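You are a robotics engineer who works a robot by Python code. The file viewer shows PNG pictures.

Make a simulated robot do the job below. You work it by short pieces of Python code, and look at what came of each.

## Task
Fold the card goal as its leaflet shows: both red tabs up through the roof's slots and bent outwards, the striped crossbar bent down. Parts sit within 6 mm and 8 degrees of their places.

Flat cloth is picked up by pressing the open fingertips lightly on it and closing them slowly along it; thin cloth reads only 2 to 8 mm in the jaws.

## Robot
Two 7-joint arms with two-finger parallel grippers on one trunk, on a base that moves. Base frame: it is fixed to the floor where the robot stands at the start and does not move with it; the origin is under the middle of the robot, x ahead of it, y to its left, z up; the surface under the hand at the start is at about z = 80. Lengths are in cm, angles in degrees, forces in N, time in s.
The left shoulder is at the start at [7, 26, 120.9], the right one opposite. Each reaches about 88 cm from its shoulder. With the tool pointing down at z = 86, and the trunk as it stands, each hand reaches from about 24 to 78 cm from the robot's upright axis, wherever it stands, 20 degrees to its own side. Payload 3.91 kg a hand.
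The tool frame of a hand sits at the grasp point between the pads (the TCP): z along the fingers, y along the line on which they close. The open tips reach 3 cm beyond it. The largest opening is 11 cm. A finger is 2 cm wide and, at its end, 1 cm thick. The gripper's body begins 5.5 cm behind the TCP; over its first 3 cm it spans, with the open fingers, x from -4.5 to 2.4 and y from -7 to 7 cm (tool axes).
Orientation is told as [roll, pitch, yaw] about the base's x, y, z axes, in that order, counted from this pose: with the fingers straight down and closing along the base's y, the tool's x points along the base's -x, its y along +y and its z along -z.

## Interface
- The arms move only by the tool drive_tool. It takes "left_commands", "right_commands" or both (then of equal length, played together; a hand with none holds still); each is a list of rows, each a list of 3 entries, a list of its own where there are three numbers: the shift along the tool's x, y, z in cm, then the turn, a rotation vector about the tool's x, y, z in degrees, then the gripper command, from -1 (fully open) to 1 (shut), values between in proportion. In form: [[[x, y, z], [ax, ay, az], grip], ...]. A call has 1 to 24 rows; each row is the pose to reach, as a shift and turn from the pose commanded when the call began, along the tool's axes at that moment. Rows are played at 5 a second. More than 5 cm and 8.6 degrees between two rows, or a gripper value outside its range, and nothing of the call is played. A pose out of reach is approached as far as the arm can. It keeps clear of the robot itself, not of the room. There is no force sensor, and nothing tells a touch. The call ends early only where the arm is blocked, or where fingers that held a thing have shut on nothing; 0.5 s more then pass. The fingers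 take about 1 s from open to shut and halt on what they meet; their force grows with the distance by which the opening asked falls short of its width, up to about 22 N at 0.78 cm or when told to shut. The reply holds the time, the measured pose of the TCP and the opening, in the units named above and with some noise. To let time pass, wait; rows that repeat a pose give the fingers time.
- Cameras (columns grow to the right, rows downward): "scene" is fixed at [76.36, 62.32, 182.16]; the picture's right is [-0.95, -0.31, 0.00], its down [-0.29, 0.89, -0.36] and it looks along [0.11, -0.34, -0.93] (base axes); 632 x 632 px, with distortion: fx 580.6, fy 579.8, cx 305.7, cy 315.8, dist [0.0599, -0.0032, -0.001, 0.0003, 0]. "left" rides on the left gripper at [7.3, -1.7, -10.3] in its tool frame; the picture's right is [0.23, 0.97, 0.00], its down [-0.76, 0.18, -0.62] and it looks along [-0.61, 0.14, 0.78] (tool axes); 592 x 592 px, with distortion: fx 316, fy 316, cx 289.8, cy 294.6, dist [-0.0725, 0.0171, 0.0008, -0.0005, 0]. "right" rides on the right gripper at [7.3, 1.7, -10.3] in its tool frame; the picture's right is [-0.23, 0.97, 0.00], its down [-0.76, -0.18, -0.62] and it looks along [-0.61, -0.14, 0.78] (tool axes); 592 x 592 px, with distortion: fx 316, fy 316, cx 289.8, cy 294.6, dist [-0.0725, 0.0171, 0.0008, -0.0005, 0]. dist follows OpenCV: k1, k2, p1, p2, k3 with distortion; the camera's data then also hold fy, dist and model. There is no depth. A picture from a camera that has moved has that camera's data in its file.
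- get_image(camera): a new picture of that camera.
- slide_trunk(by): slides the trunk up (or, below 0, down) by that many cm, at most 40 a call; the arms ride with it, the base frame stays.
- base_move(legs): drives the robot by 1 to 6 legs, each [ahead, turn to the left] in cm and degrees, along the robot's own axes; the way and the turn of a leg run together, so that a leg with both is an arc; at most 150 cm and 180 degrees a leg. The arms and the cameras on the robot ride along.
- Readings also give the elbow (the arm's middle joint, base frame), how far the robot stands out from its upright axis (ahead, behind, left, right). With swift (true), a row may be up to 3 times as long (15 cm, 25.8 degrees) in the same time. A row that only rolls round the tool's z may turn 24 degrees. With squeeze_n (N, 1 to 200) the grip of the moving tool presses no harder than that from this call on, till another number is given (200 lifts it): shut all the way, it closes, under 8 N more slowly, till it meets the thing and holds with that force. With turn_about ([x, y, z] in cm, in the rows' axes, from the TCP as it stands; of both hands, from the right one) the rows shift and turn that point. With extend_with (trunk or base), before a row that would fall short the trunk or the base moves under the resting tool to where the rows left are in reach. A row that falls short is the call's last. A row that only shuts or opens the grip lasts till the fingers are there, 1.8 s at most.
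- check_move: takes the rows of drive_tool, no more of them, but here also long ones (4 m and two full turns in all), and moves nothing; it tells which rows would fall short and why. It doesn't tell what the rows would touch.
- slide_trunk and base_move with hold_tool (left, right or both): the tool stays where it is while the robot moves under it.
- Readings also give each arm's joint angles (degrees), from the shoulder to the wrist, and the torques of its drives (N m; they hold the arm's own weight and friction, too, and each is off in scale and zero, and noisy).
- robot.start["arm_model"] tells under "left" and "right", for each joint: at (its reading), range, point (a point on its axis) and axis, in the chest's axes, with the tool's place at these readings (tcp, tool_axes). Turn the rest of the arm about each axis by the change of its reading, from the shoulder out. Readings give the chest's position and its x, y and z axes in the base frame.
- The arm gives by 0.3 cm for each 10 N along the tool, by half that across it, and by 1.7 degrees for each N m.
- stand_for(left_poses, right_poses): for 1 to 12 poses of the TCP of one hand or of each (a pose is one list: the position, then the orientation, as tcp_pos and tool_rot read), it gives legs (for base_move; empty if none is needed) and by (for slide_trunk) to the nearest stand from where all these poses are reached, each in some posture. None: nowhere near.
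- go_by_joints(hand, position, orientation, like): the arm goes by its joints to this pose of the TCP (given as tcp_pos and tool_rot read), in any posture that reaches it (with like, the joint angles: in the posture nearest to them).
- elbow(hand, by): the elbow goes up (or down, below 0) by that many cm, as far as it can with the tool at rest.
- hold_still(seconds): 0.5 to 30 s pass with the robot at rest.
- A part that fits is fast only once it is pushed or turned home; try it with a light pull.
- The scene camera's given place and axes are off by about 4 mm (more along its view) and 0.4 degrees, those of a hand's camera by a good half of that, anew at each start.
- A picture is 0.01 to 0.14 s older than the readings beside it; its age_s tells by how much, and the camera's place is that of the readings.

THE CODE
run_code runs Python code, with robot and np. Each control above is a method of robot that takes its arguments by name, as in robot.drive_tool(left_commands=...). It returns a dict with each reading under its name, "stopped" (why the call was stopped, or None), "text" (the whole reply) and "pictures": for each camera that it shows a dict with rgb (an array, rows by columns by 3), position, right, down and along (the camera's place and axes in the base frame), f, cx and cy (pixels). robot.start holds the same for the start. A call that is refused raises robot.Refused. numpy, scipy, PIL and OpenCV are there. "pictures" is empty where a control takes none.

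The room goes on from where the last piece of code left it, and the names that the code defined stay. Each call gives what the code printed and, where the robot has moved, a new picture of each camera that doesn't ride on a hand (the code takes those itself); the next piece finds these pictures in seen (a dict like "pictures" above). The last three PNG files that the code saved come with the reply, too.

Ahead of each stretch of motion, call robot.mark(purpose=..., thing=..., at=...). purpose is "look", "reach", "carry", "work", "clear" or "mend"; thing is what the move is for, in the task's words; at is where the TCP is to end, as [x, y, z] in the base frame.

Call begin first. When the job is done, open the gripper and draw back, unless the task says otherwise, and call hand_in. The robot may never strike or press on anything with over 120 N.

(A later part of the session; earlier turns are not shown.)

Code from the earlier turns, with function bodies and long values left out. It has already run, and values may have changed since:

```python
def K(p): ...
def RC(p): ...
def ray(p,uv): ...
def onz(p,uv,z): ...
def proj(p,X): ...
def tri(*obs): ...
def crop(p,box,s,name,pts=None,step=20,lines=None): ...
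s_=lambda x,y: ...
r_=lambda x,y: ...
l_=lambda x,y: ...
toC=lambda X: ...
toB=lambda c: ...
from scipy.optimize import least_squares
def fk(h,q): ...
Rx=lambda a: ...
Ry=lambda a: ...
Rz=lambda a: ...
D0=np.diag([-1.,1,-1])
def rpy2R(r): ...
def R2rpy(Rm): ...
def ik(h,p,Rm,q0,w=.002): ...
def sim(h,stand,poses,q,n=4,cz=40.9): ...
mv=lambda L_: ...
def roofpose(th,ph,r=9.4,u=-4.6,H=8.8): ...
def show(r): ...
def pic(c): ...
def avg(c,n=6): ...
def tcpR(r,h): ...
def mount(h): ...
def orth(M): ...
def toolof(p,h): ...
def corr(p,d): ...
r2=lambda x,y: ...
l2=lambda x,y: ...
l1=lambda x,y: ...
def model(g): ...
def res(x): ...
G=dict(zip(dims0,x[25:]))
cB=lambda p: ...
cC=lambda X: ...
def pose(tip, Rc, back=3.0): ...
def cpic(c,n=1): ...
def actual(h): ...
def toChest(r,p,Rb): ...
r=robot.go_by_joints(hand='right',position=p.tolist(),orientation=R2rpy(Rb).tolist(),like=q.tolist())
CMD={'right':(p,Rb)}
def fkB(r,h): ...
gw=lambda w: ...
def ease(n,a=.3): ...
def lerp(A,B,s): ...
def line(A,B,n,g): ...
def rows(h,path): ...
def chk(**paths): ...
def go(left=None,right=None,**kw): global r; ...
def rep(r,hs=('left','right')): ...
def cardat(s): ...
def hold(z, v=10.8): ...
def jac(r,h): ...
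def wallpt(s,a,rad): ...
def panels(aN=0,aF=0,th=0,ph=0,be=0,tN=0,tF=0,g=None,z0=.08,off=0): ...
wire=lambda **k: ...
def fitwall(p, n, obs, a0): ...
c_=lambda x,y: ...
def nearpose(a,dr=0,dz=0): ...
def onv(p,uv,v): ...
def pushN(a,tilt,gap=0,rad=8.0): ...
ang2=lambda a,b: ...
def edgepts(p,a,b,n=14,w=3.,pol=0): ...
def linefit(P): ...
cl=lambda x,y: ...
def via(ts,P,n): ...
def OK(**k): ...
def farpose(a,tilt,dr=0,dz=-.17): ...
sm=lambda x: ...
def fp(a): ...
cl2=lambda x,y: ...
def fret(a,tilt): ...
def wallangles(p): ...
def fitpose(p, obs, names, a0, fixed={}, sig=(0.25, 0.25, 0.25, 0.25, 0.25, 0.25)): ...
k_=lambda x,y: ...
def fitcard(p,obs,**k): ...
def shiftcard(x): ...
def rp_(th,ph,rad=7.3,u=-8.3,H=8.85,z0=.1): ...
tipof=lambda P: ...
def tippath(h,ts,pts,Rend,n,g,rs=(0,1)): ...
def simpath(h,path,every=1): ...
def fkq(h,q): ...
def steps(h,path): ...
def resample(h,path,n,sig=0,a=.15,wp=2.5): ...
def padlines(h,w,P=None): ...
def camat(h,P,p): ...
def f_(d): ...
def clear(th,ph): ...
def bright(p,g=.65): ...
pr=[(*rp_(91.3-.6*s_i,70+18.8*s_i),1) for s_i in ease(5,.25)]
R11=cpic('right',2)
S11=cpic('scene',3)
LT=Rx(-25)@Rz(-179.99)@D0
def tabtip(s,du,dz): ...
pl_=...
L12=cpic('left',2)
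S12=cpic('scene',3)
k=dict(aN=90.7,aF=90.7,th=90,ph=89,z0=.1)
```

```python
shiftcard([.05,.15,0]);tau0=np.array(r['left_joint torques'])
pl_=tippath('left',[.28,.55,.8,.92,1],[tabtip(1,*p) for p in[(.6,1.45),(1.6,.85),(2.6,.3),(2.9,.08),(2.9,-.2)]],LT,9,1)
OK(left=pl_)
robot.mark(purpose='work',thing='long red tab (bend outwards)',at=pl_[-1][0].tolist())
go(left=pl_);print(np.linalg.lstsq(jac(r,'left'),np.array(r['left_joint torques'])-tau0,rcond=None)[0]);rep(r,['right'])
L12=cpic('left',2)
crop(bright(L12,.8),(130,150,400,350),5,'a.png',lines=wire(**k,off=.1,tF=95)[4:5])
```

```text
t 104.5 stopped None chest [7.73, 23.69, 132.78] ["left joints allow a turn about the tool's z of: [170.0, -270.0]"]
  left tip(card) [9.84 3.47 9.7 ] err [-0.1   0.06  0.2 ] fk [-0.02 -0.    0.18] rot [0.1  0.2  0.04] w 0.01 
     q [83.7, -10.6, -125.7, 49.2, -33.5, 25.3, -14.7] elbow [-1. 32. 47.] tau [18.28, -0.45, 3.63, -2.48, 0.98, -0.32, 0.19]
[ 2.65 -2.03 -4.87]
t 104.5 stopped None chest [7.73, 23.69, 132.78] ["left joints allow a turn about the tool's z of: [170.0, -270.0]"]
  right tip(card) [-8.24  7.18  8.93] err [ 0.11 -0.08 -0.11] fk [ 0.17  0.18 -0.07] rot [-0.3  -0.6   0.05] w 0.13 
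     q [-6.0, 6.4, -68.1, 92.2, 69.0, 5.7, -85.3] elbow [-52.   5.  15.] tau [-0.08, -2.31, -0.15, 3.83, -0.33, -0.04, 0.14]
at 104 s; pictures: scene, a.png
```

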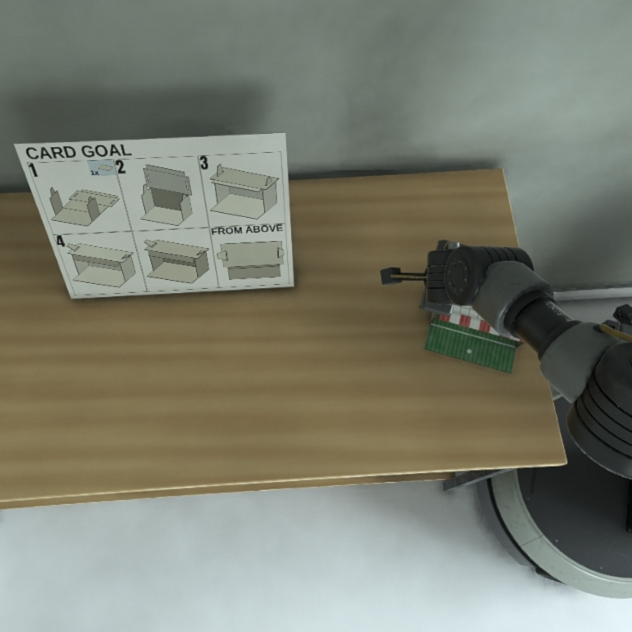

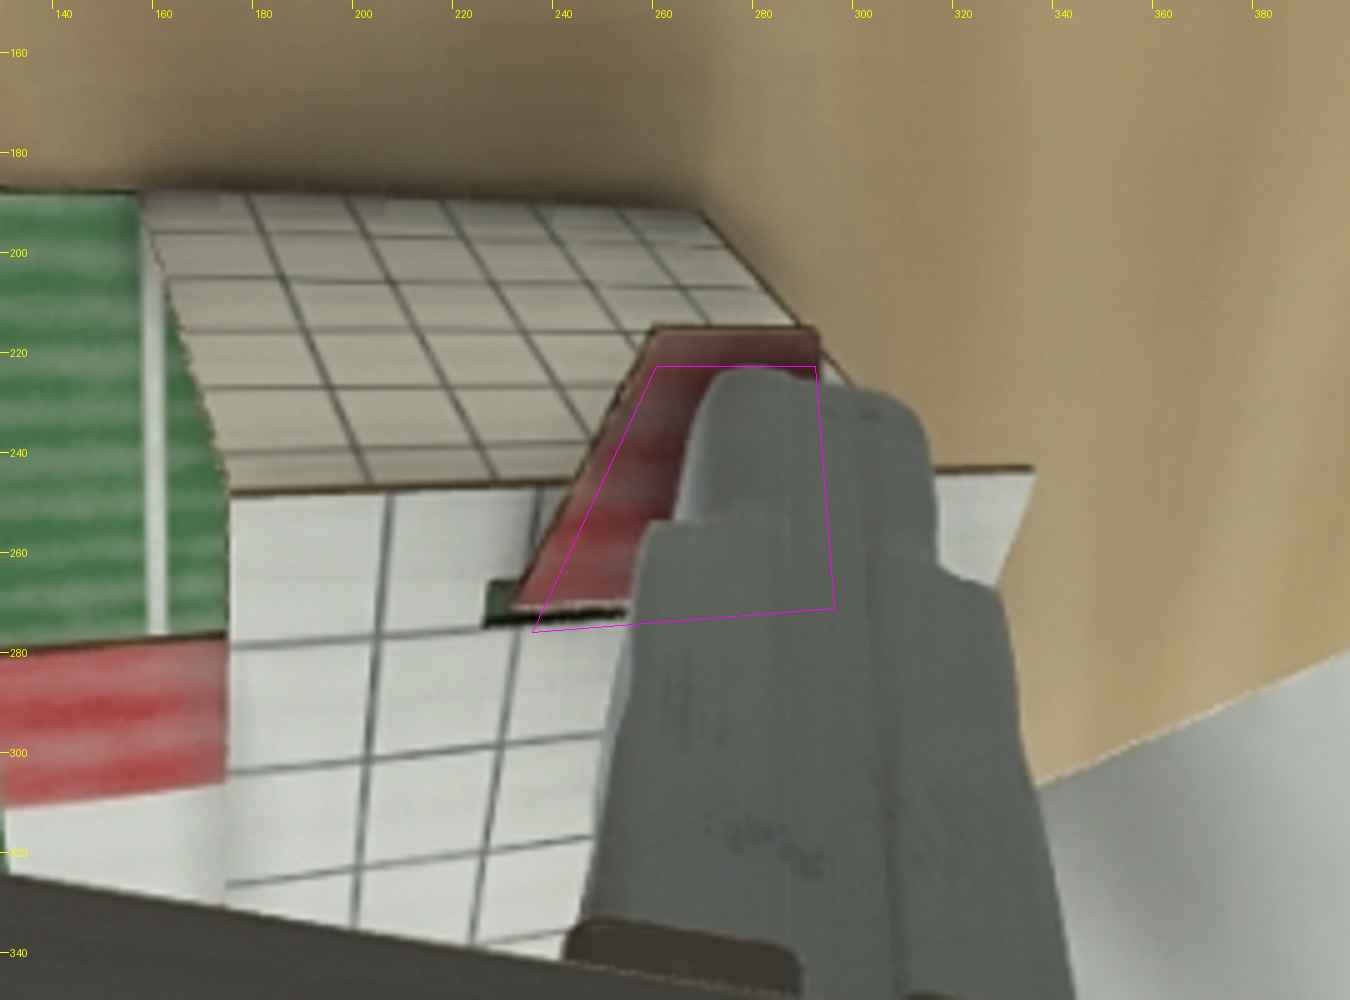

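```python
L12p=L12
pl_=tippath('left',[.7,1],[tabtip(1,2.6,2.0),tabtip(1,1.6,3.0)],LT,7,1)
OK(left=pl_)
robot.mark(purpose='reach',thing='short red tab',at=pose(tabtip(-1,-.8,1),LT)[0].tolist())
go(left=pl_)
L12=cpic('left',2)
crop(bright(L12,.8),(100,110,400,350),5,'a.png')
```

```text
t 106.1 stopped None chest [7.78, 23.68, 132.77] ["left joints allow a turn about the tool's z of: [180.0, -250.0]"]
  left tip(card) [ 8.53  3.47 12.78] err [-0.12  0.06  0.08] fk [-0.11  0.08 -0.07] rot [0.2  0.1  0.04] w 0.01 
     q [87.8, -7.3, -122.3, 59.3, -35.6, 20.7, -11.9] elbow [ 1. 34. 50.] tau [19.76, -0.21, 5.27, -1.74, 0.92, 0.03, 0.34]
at 106 s; pictures: scene, a.png
```

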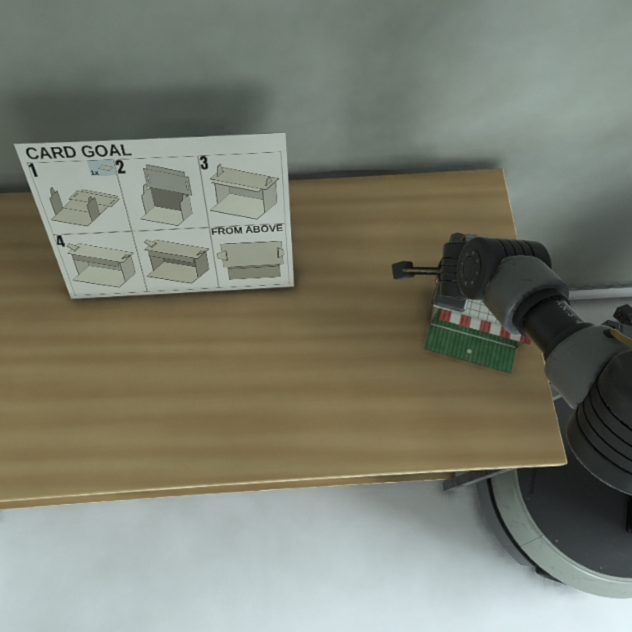

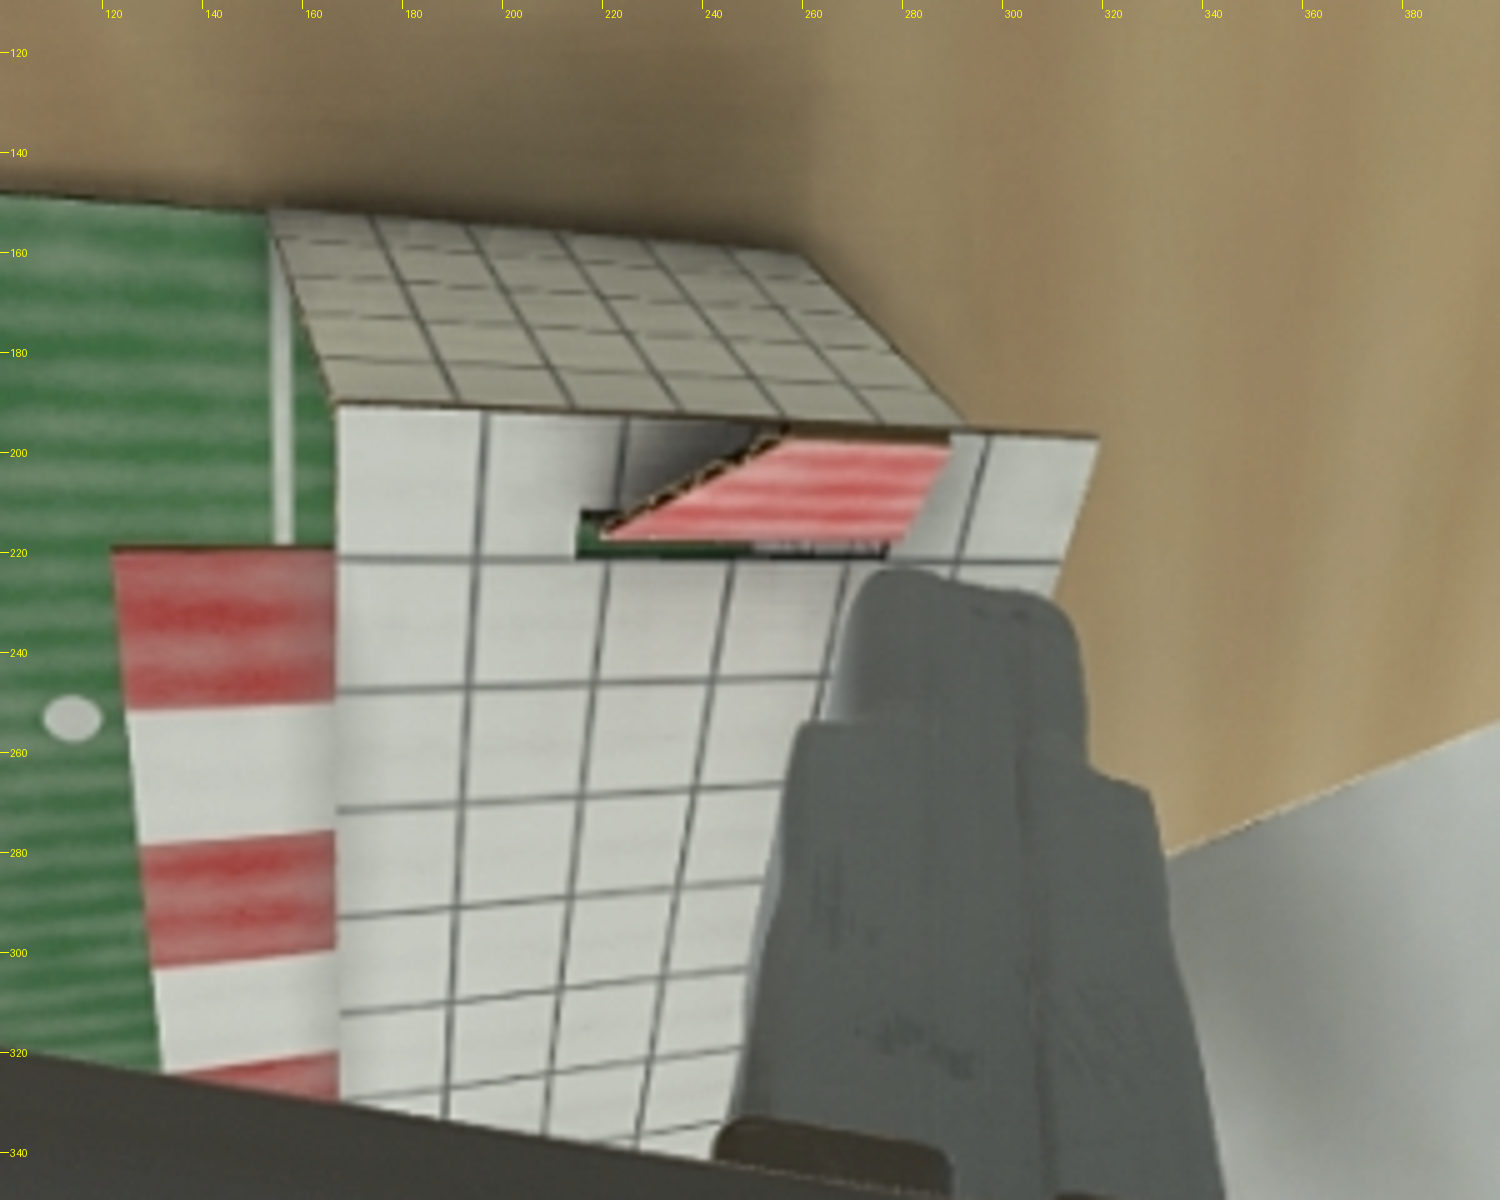

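```python
k_=lambda x,y:(100+x/5-.5,110+y/5-.5)
G['HB']=8.97
q_,a_=fitpose(L12,[('tabF',2,.1,k_(790,440)),('tabF',1,.1,k_(952,447)),('tabF',3,.1,k_(597,538)),('tabF',0,.1,k_(902,540)),('roof',2,-.1,k_(335,405)),('roof',3,-.1,k_(1100,439)),('bar',2,-.1,k_(111,552)),('bar',3,-.1,k_(335,552)),('wallF',3,-.1,k_(270,207)),('wallF',0,-.1,k_(798,253)),('slotF',1,-.1,k_(575,559)),('slotF',2,-.1,k_(581,508))],['tF','aF','ph','th'],[50,90,89,90],dict(z0=.1))
k_=lambda x,y:(130+x/5-.5,150+y/5-.5)
q_,a_=fitpose(L12p,[('tabF',2,.1,k_(652,329)),('tabF',1,.1,k_(819,330)),('tabF',3,.1,k_(510,608)),('roof',2,-.1,k_(230,497)),('roof',3,-.1,k_(1036,471)),('bar',3,-.1,k_(228,639)),('wallF',3,-.1,k_(140,192)),('wallF',0,-.1,k_(695,210)),('slotF',1,-.1,k_(481,629)),('slotF',2,-.1,k_(486,580))],['tF','aF','ph','th'],[95,90,89,90],dict(z0=.1))
```

```text
{'tF': np.float64(45.1), 'aF': np.float64(89.46), 'ph': np.float64(89.97), 'th': np.float64(89.67)} [0.71 0.21 0.55 0.18] [-0.11 -0.02  0.28  0.08 -0.32  0.03] rms px 0.6472167474924678
{'tF': np.float64(90.33), 'aF': np.float64(88.75), 'ph': np.float64(91.19), 'th': np.float64(89.2)} [2.56 0.39 0.51 0.31] [ 0.12  0.02  0.23  0.1   0.01 -0.05] rms px 0.7048875684910119
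at 106 s; pictures: none, as the robot has not moved
```

```python
pl_=tippath('left',[.5,.62,.74,.86,.93,1],[tabtip(-1,*p) for p in[(-1.0,1.1),(.4,.95),(1.2,.55),(1.7,.2),(1.75,0),(1.75,-.6)]],LT,18,1)
pl_+=[pl_[-1]]*6
print([tipof(p).round(1).tolist() for p in pl_[:18]]);OK(left=pl_)
robot.mark(purpose='work',thing='short red tab (bend outwards)',at=pl_[-1][0].tolist())
go(left=pl_);rep(r,['right'])
R12=cpic('right',2)
crop(bright(R12),(170,60,350,260),6,'a.png')
```

```text
[[8.2, 3.4, 12.6], [7.0, 3.4, 12.5], [5.1, 3.4, 12.2], [2.6, 3.4, 11.9], [0.4, 3.4, 11.6], [-1.6, 3.4, 11.3], [-3.4, 3.4, 11.1], [-4.9, 3.4, 10.9], [-6.1, 3.4, 10.8], [-7.0, 3.4, 10.7], [-7.6, 3.4, 10.6], [-8.1, 3.4, 10.4], [-8.4, 3.4, 10.1], [-8.7, 3.4, 9.9], [-8.8, 3.4, 9.8], [-8.8, 3.4, 9.5], [-8.8, 3.4, 9.2], [-8.8, 3.4, 9.1]]
t 111.0 stopped None chest [7.62, 23.73, 132.72] ["left joints allow a turn about the tool's z of: [190.0, -190.0]"]
  left tip(card) [-8.96  3.37  9.62] err [-0.17 -0.01  0.51] fk [-0.15  0.02  0.53] rot [-0.3  -0.2   0.14] w 0.01 
     q [85.2, -1.5, -119.9, 97.8, -35.6, -11.3, 3.5] elbow [ 3. 37. 48.] tau [13.32, -0.34, 2.68, 0.69, -0.01, 0.17, 0.32]
t 111.0 stopped None chest [7.62, 23.73, 132.72] ["left joints allow a turn about the tool's z of: [190.0, -190.0]"]
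  right tip(card) [-8.34  7.36  9.02] err [ 0.01  0.1  -0.02] fk [ 0.02  0.11 -0.01] rot [-0.3  -0.5   0.05] w 0.13 
     q [-6.1, 6.5, -68.1, 92.6, 69.1, 5.6, -85.5] elbow [-52.   4.  15.] tau [1.14, -1.86, 0.41, 4.54, 0.04, 0.22, 0.01]
at 111 s; pictures: scene, a.png
```

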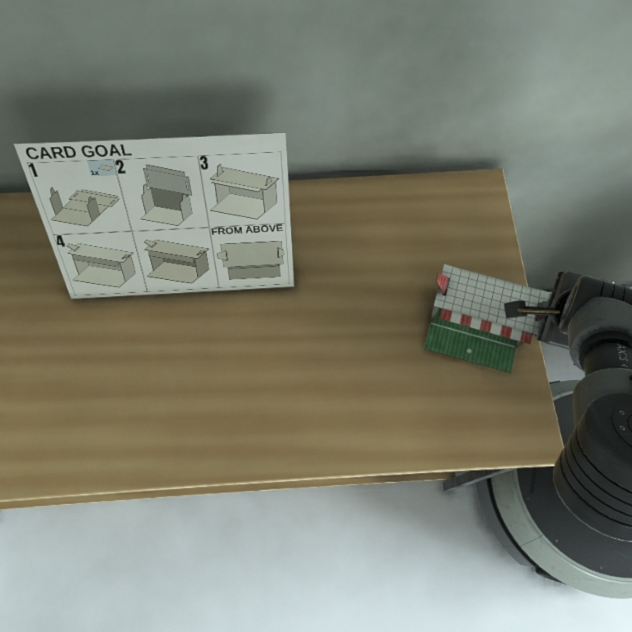

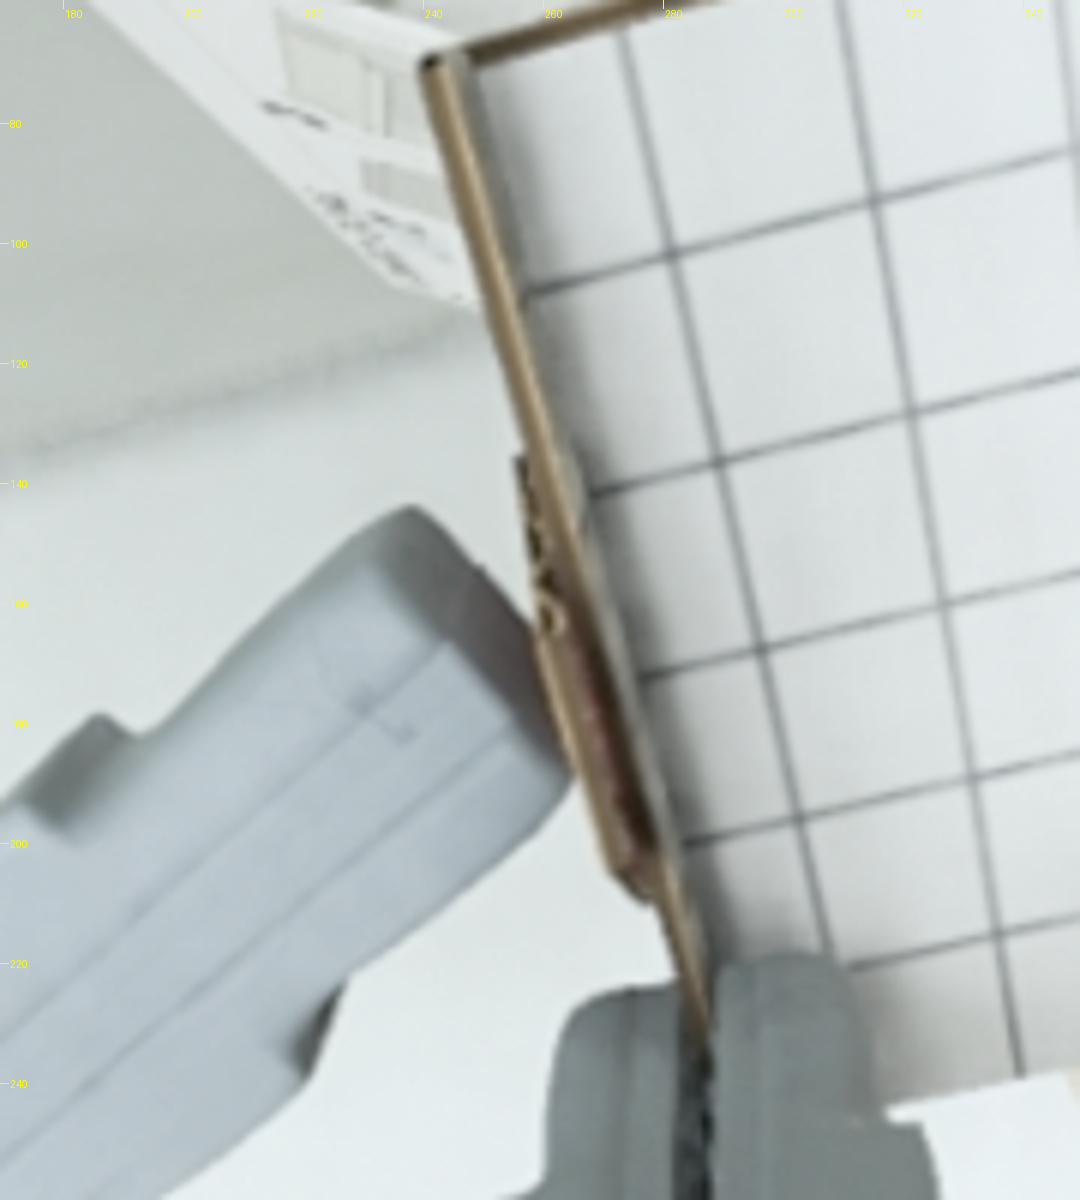

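```python
pl_=tippath('left',[.2,.7,1],[tabtip(-1,*p) for p in[(1.9,-.25),(2.9,-.3),(2.92,-.75)]],LT,5,1)
pl_+=[pl_[-1]]*8
go(left=pl_);rep(r,['right'])
R13=cpic('right',2)
crop(bright(R13),(170,60,350,260),6,'a.png')
pl_=tippath('left',[.7,1],[tabtip(-1,2.3,1.4),tabtip(-1,1.4,2.3)],LT,6,1)
robot.mark(purpose='clear',thing='short red tab',at=pl_[-1][0].tolist())
go(left=pl_)
R14=cpic('right',2);L14=cpic('left',2)
crop(bright(R14),(170,60,350,260),6,'b.png');crop(bright(L14,.8),(100,80,400,320),5,'c.png')
```

```text
t 113.7 stopped None chest [7.61, 23.71, 132.72] ["left joints allow a turn about the tool's z of: [190.0, -190.0]"]
  left tip(card) [-9.84  3.39  9.35] err [0.1  0.01 0.39] fk [0.09 0.1  0.46] rot [-0.3  -0.6   0.24] w 0.01 
     q [84.7, -1.5, -119.9, 99.5, -35.9, -13.6, 4.3] elbow [ 3. 37. 48.] tau [12.42, -1.12, 2.85, 2.51, -0.08, 0.95, 0.46]
t 113.7 stopped None chest [7.61, 23.71, 132.72] ["left joints allow a turn about the tool's z of: [190.0, -190.0]"]
  right tip(card) [-8.64  7.25  9.08] err [-0.29 -0.    0.04] fk [-0.2   0.13 -0.09] rot [-0.3  -0.6  -0.15] w 0.13 
     q [-6.3, 6.4, -68.2, 92.4, 69.3, 5.9, -85.6] elbow [-52.   5.  15.] tau [3.47, -2.42, 1.18, 4.56, -0.16, 0.17, 0.05]
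t 115.4 stopped None chest [7.75, 23.66, 132.67] ["left joints allow a turn about the tool's z of: [190.0, -180.0]"]
  left tip(card) [-8.5   3.36 12.02] err [-0.04 -0.05  0.02] fk [-0.04 -0.02 -0.03] rot [0.1  0.1  0.14] w 0.01 
     q [88.2, -1.2, -118.4, 99.6, -37.3, -9.6, 5.9] elbow [ 3. 37. 50.] tau [17.02, -0.26, 7.08, 0.95, 1.08, -0.01, 0.33]
at 115 s; pictures: scene, a.png, b.png, c.png
```

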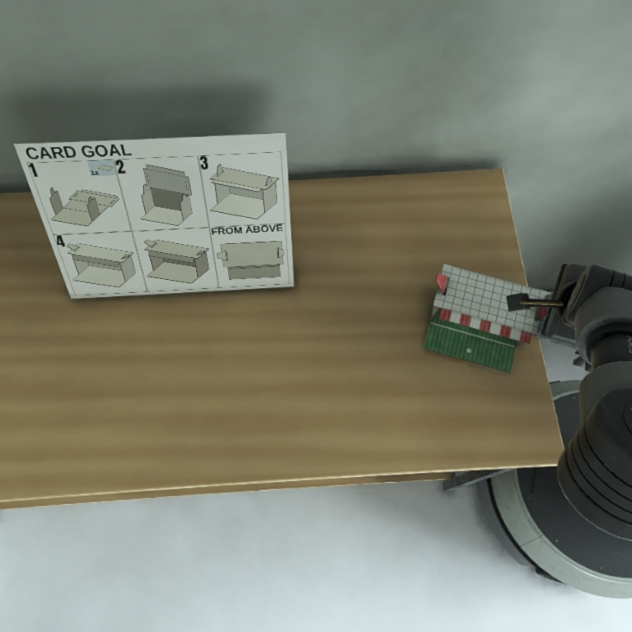

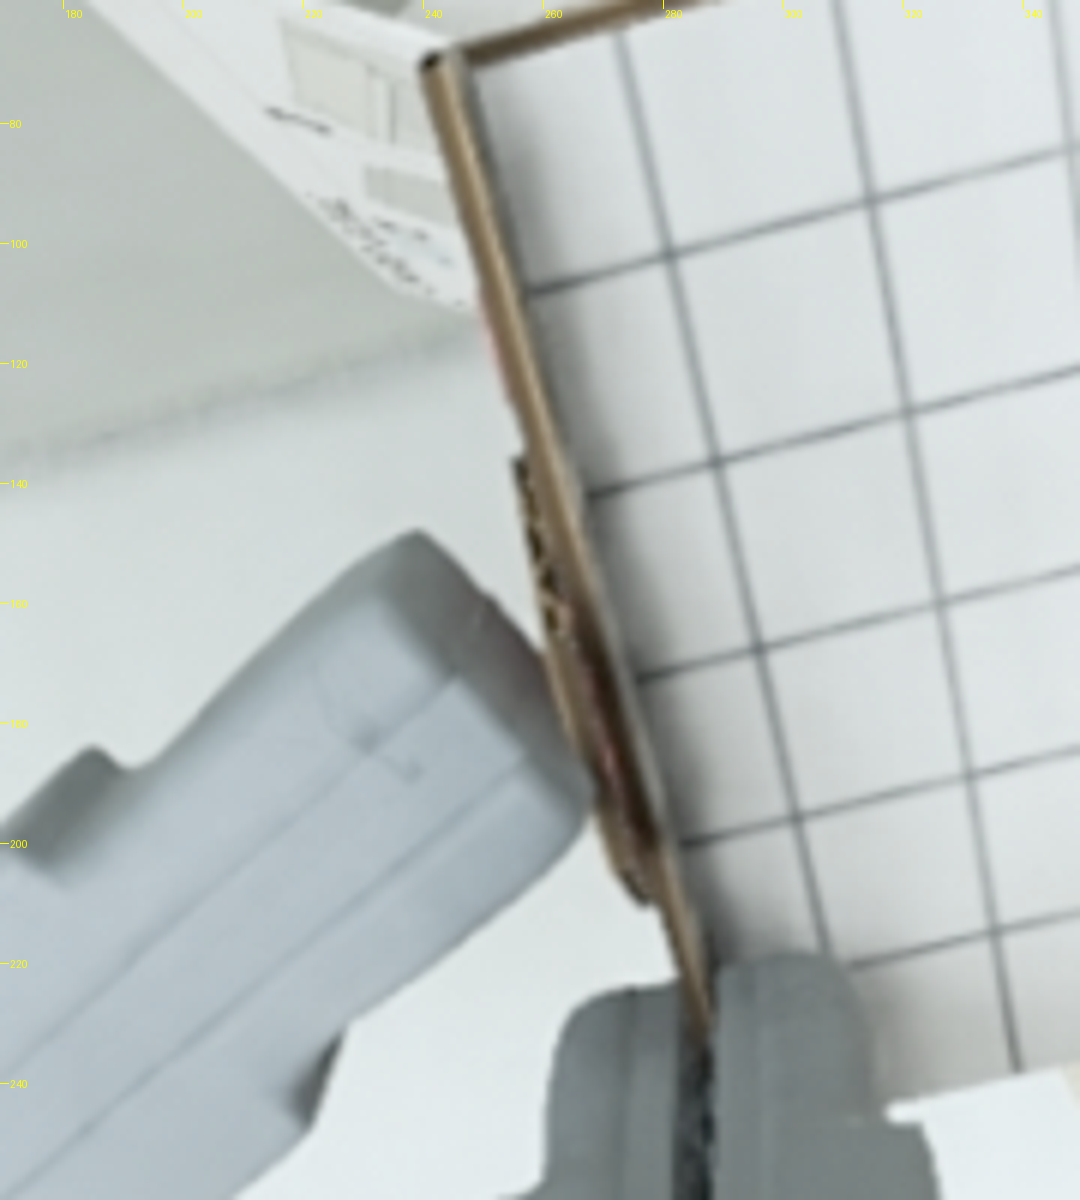

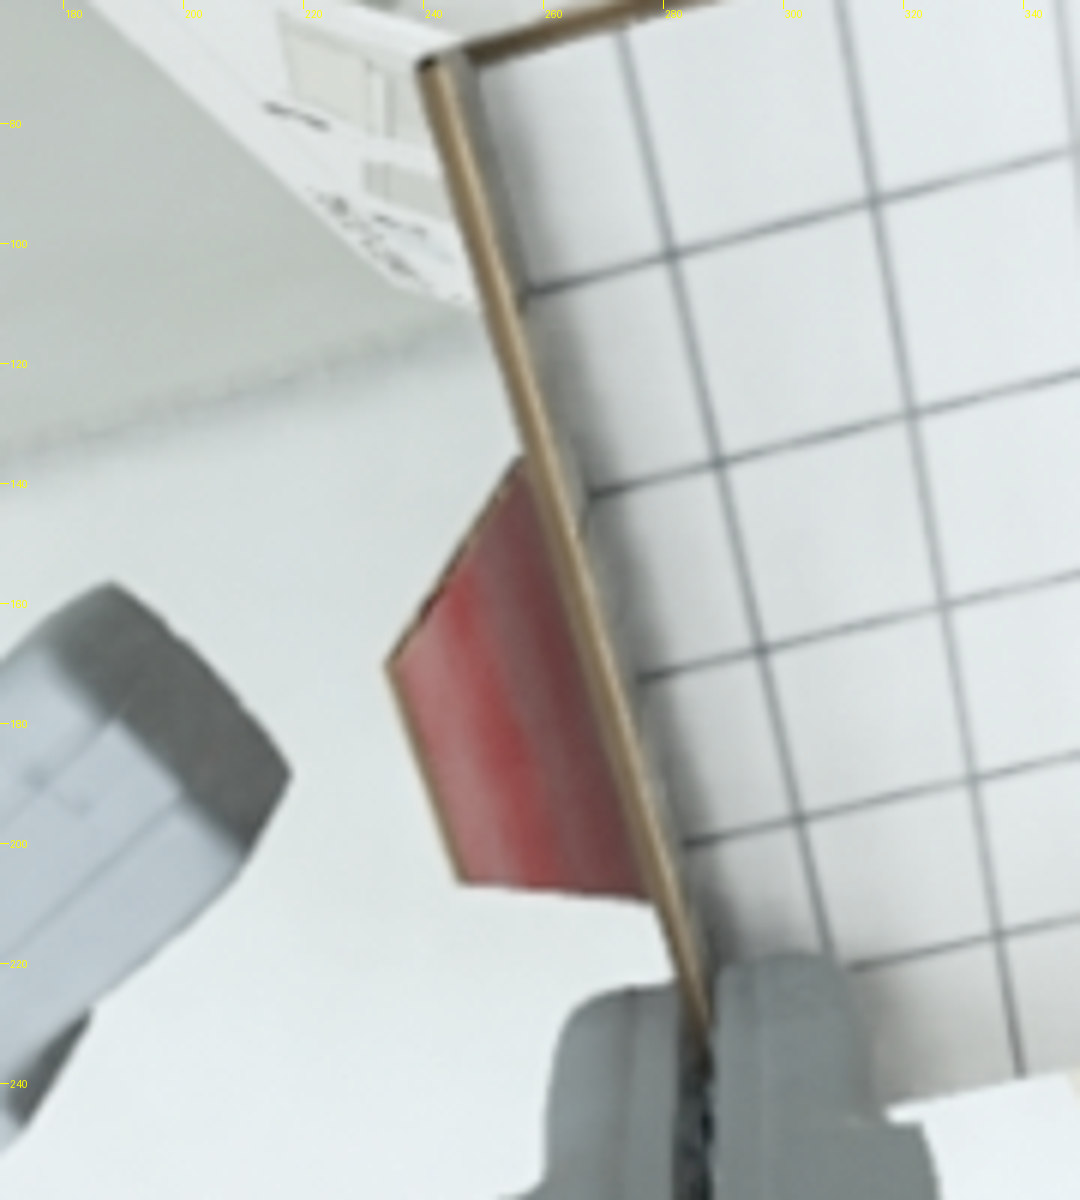

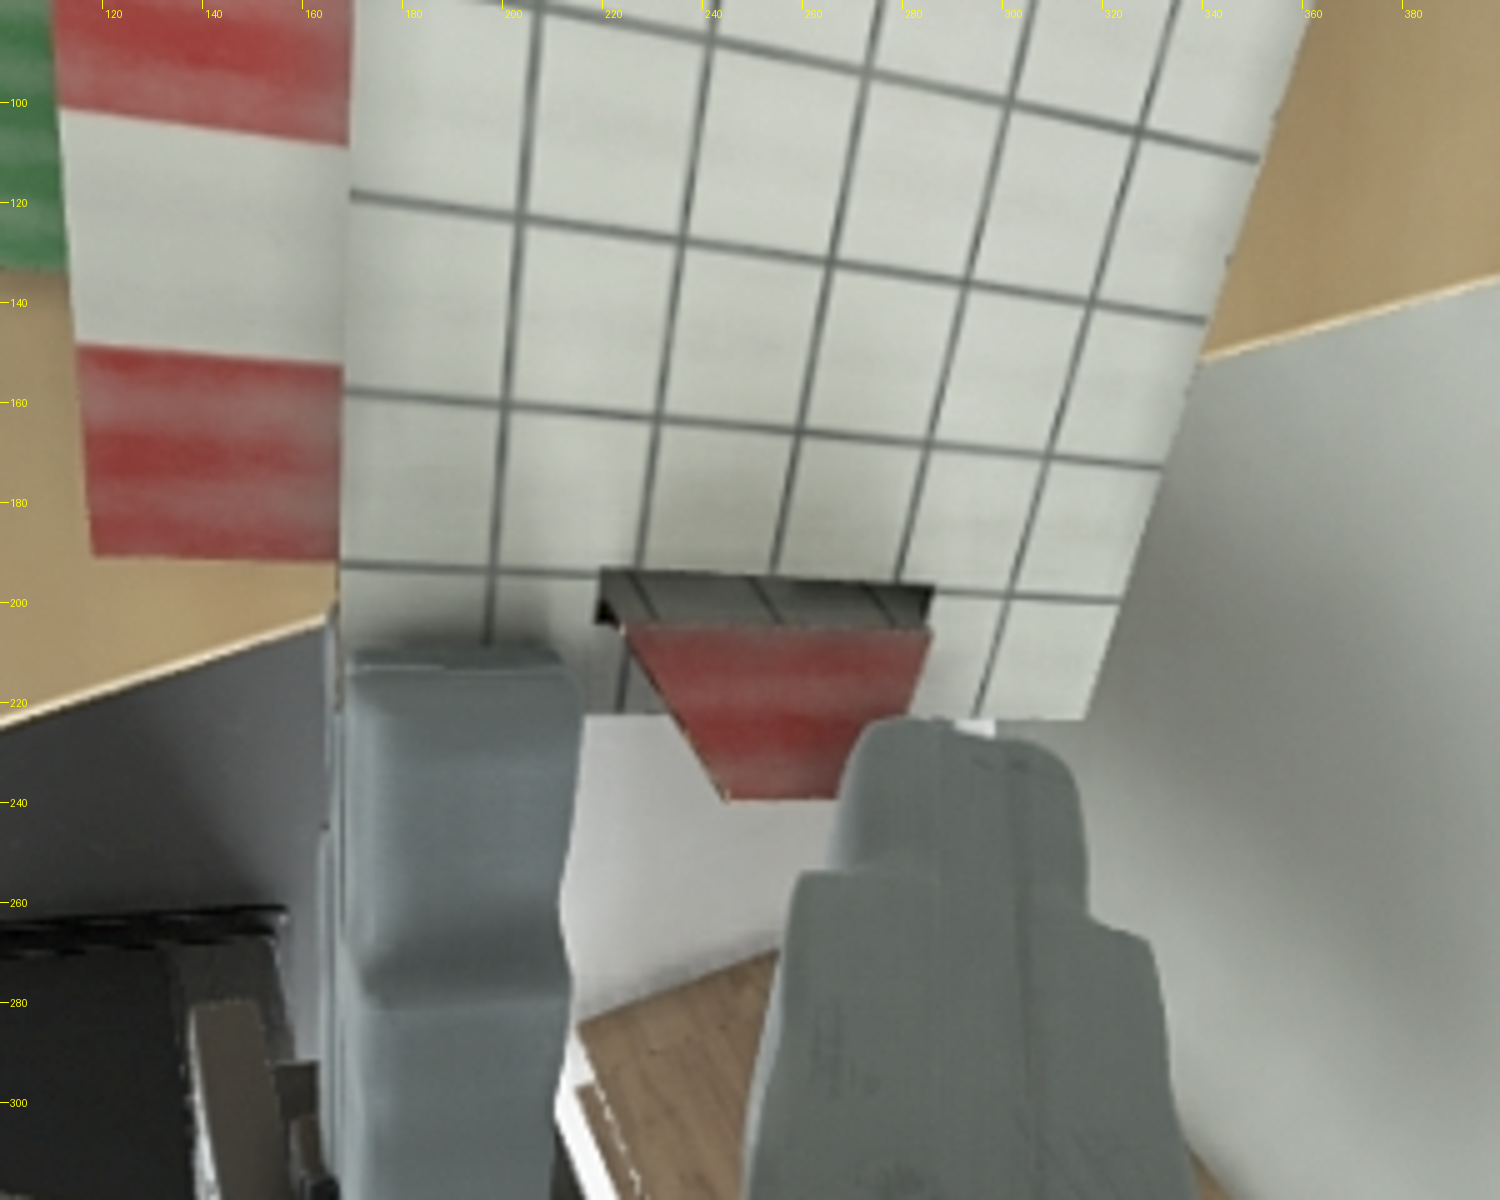

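```python
k_=lambda x,y:(170+x/6-.5,60+y/6-.5);k0=lambda x,y:(170+x/5.5-.5,30+y/5.5-.5)
fx=dict(z0=.1,th=90,ph=89.5)
com=[('roof',0,0,k0(393,222)),('back',1,0,k0(432,215))]
Rq,_=fitpose(R11,com+[('tabN',1,-.1,k0(310,737)),('tabN',2,-.1,k0(377,921)),('tabN',0,-.1,k0(487,572)),('tabN',3,-.1,k0(607,979))],[],[],dict(fx,aN=90.5))
def tabang(q,obs,aN):
    s=least_squares(lambda a:np.concatenate([proj(q,cB(panels(**fx,aN=aN,tN=a[0],off=o)['tabN'][i]))[0]-uv for i,o,uv in obs]),[50.]);print(s.x,s.fun)
tabang(Rq,[(1,0,k_(391,664)),(2,0,k_(462,883))],89.3)
tabang(Rq,[(1,0,k_(555,640)),(2,0,k_(622,868))],89.3)
tabang(Rq,[(1,0,k_(550,637)),(2,0,k_(617,865))],89.3)
k_=lambda x,y:(100+x/5-.5,80+y/5-.5)
q_,a_=fitpose(L14,[('tabN',2,.1,k_(728,800)),('tabN',3,.1,k_(624,626)),('tabN',0,.1,k_(933,630)),('roof',0,-.1,k_(1085,718)),('bar',1,-.1,k_(91,556)),('bar',0,-.1,k_(339,563)),('slotN',2,-.1,k_(599,566)),('slotN',3,-.1,k_(937,584)),('slotN',1,-.1,k_(593,624))],['tN'],[50],dict(fx,aN=89.3))
```

```text
{} [] [-0.05  0.19  0.1   0.05  0.02  0.14] rms px 1.0894898092027474
[48.98] [-0.37 -0.25  0.39 -0.04]
[94.03] [-0.13 -0.65 -0.1  -0.18]
[93.08] [0.03 0.03 0.1  0.48]
{'tN': np.float64(53.85)} [3.45] [-0.03  0.    0.13 -0.1  -0.01  0.41] rms px 0.881646000924681
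at 115 s; pictures: none, as the robot has not moved
```

```python
pl_=tippath('left',[.5,.62,.76,.9,1],[tabtip(1,*p) for p in[(1.2,3.0),(2.65,2.1),(3.1,1.1),(3.35,0),(3.35,-.7)]],LT,17,1)
pl_+=[pl_[-1]]*5
print([tipof(p).round(1).tolist() for p in pl_[:17]]);OK(left=pl_)
robot.mark(purpose='mend',thing='long red tab (press fully down)',at=pl_[-1][0].tolist())
go(left=pl_);rep(r,['right'])
L15=cpic('left',1);crop(bright(L15,.8),(130,150,400,350),5,'b.png')
pl_=tippath('left',[.7,1],[tabtip(1,2.8,2.0),tabtip(1,1.6,3.0)],LT,7,1)
robot.mark(purpose='clear',thing='long red tab',at=pl_[-1][0].tolist())
go(left=pl_)
L16=cpic('left',2)
crop(bright(L16,.8),(100,110,400,350),5,'a.png')
```

```text
[[-7.9, 3.4, 12.0], [-6.3, 3.4, 12.2], [-3.9, 3.4, 12.3], [-0.9, 3.4, 12.5], [1.8, 3.4, 12.6], [4.1, 3.4, 12.7], [6.0, 3.4, 12.7], [7.6, 3.4, 12.7], [8.8, 3.4, 12.6], [9.6, 3.4, 11.9], [10.0, 3.4, 11.3], [10.1, 3.4, 10.8], [10.3, 3.4, 10.2], [10.4, 3.4, 9.7], [10.4, 3.4, 9.3], [10.4, 3.4, 9.1], [10.4, 3.4, 9.0]]
t 119.8 stopped None chest [7.62, 23.62, 133.16] ["left joints allow a turn about the tool's z of: [170.0, -250.0]"]
  left tip(card) [10.34  3.42  9.5 ] err [-0.05  0.03  0.49] fk [-0.09  0.02  0.54] rot [-0.2   0.1  -0.06] w 0.01 
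     q [82.5, -11.2, -125.6, 46.3, -33.9, 26.3, -16.4] elbow [-1. 32. 47.] tau [14.96, -0.51, 1.15, -0.81, 0.07, -0.32, 0.22]
t 119.8 stopped None chest [7.62, 23.62, 133.16] ["left joints allow a turn about the tool's z of: [170.0, -250.0]"]
  right tip(card) [-8.13  7.15  9.04] err [ 0.22 -0.1  -0.  ] fk [ 0.17 -0.03 -0.01] rot [-0.3  -0.6  -0.05] w 0.13 
     q [-6.0, 6.3, -67.8, 91.4, 68.9, 5.9, -84.7] elbow [-52.   4.  15.] tau [-0.8, -2.3, -0.45, 4.38, -0.14, 0.24, 0.04]
t 122.3 stopped None chest [7.64, 23.67, 132.98] ["left joints allow a turn about the tool's z of: [180.0, -260.0]"]
  left tip(card) [ 8.6   3.3  12.67] err [-0.04 -0.09 -0.03] fk [-0.22 -0.   -0.16] rot [-0.1   0.2   0.04] w 0.01 
     q [87.0, -7.4, -121.4, 58.3, -36.5, 20.6, -13.1] elbow [ 1. 34. 50.] tau [19.89, -0.2, 5.4, -1.45, 0.84, 0.03, 0.35]
at 122 s; pictures: scene, b.png, a.png
```

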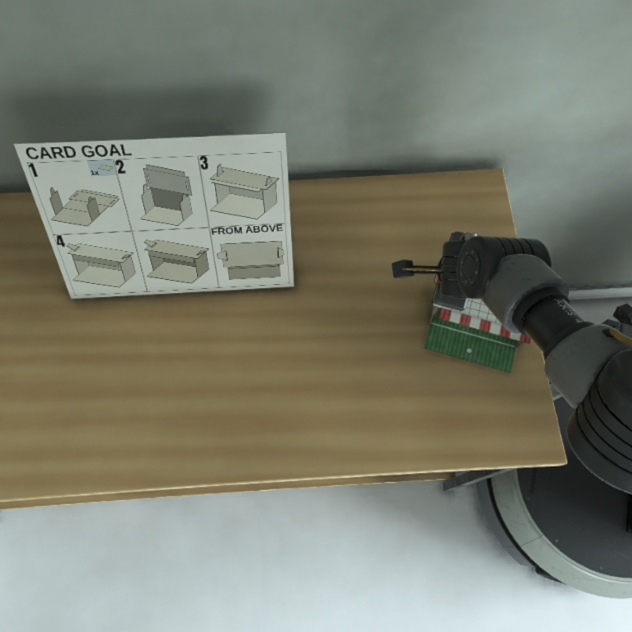

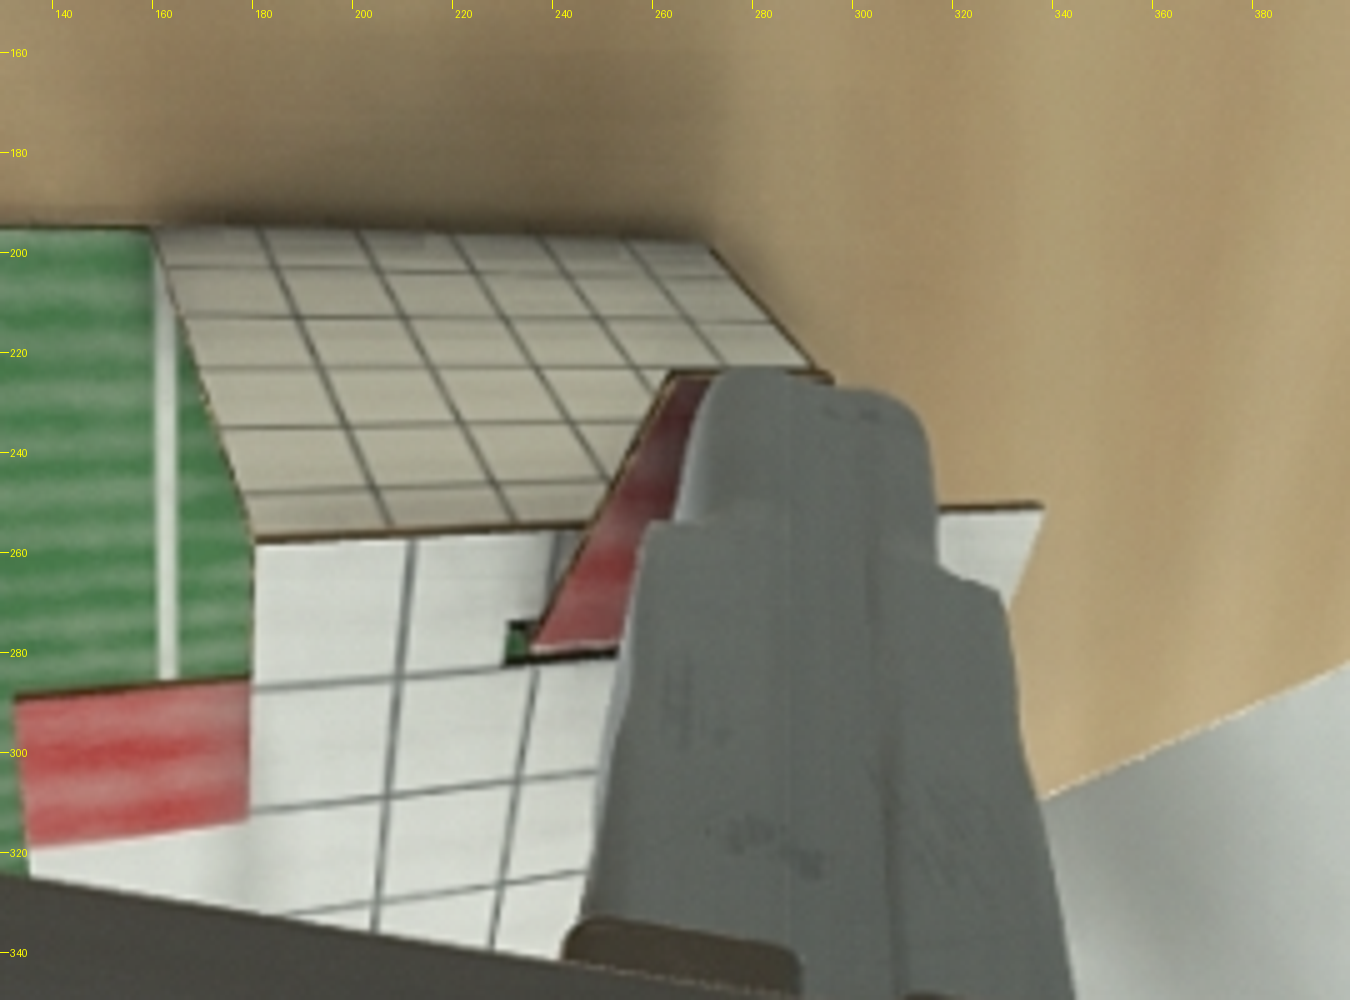

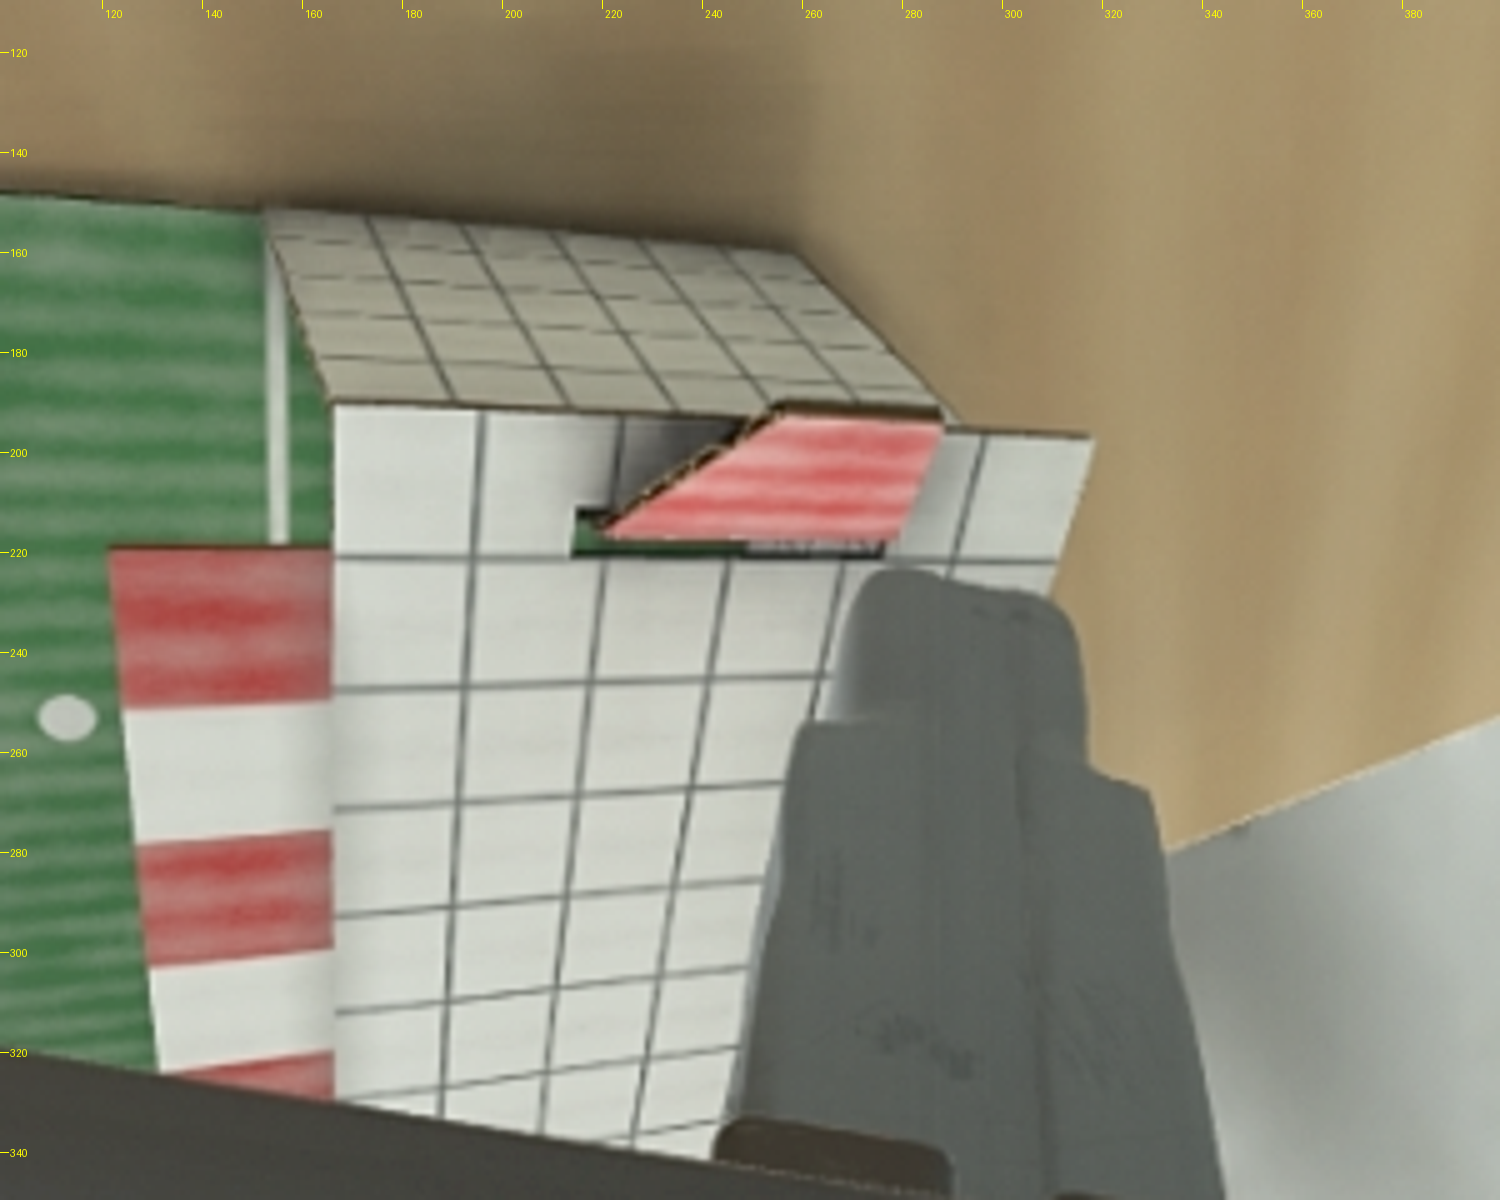

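```python
k_=lambda x,y:(100+x/5-.5,110+y/5-.5)
q_,a_=fitpose(L16,[('tabF',2,.1,k_(781,417)),('tabF',1,.1,k_(945,423)),('tabF',3,.1,k_(597,537)),('tabF',0,.1,k_(897,540)),('roof',2,-.1,k_(333,405)),('roof',3,-.1,k_(1095,439)),('bar',2,-.1,k_(107,551)),('bar',3,-.1,k_(331,551)),('wallF',3,-.1,k_(265,207)),('wallF',0,-.1,k_(793,253)),('slotF',1,-.1,k_(570,558)),('slotF',2,-.1,k_(577,506))],['tF','aF','ph','th'],[50,90,89,90],dict(z0=.1))
LB=Rx(-82)@Rz(-179.99)@D0;WB=1.8;HG=np.array([-5.5,8.35,9.07])
def bartip(dv,dz,w=WB): return HG+[0,dv,dz]+LB[:,1]*w/2   # (dv,dz): lower pad's tip edge from the crossbar's crease
pl_=tippath('left',[.55,1],[(0,7.8,12.8),bartip(1.25,1.9)],LB,10,gw(WB))
PR=(CMD['right'][0]-[0,0,.22],CMD['right'][1]);pr=[(*PR,1)]*10
arc=[(*pose(bartip(*p),LB),gw(WB)) for p in[(1,-.2),(.3,-1.5),(-1,-1.2),(-1.4,-1.0)]]
simpath('left',pl_+arc,3);OK(left=pl_+arc)
robot.mark(purpose='reach',thing='striped crossbar',at=pl_[-1][0].tolist())
go(left=pl_,right=pr,squeeze_n=200)
L17=cpic('left',2);S17=cpic('scene',3);k=dict(aN=89.5,aF=89.5,th=90,ph=90,z0=.1,tN=49,tF=49)
crop(bright(L17,.8),(130,0,480,350),3.8,'a.png',lines=wire(**k)[6:]);crop(bright(S17,.8),(390,245,600,385),6,'c.png',lines=wire(**k,off=-.1)[6:]+padlines('left',WB))
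```

```text
{'tF': np.float64(49.62), 'aF': np.float64(89.43), 'ph': np.float64(90.29), 'th': np.float64(89.6)} [0.75 0.22 0.57 0.19] [-0.21  0.13  0.26  0.1  -0.39  0.11] rms px 0.5609426602827616
0 [ 8.1  3.7 12.7] [  87.   -5. -120.   61.  -35.   19.  -13.] e0.0 [ 2. 35. 49.]
3 [ 2.5  6.7 12.8] [  80.   14. -115.   84.  -18.    9.  -19.] e0.0 [ 5. 47. 45.]
6 [-2.6  8.7 12.6] [  66.   26. -113.   90.    1.   15.  -31.] e0.0 [ 3. 56. 38.]
9 [-5.5  9.5 11.9] [  56.   28. -110.   86.   13.   27.  -37.] e0.0 [ 0. 58. 32.]
12 [-5.5  7.2  8.8] [  52.   23. -110.   79.   14.   29.  -37.] e0.0 [-1. 55. 30.]
13 [-5.5  6.8  9. ] [  52.   22. -110.   79.   14.   28.  -37.] e0.0 [-1. 55. 30.]
t 124.6 stopped None chest [7.68, 23.7, 132.98] ["left joints allow a turn about the tool's z of: [150.0, -250.0]", "right joints allow a turn about the tool's z of: [240.0, -90.0]"]
  left tip(card) [-5.6   9.43 11.84] err [-0.09 -0.05 -0.01] fk [-0.12  0.09  0.06] rot [ 0.2  -0.21 -0.15] w 1.81 
     q [55.6, 27.9, -109.9, 86.9, 12.5, 26.6, -37.3] elbow [ 1. 58. 32.] tau [14.77, 0.75, 6.15, 3.71, 1.69, 0.52, 0.29]
  right tip(card) [-8.37  7.26  8.97] err [-0.02  0.    0.13] fk [0.04 0.05 0.12] rot [-0.1  -0.9  -0.06] w 0.13 
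     q [-6.1, 6.4, -68.0, 91.6, 69.1, 6.2, -84.8] elbow [-52.   4.  15.] tau [-0.92, -1.44, 0.23, 2.89, -0.29, -0.72, 0.13]
at 125 s; pictures: scene, a.png, c.png
```

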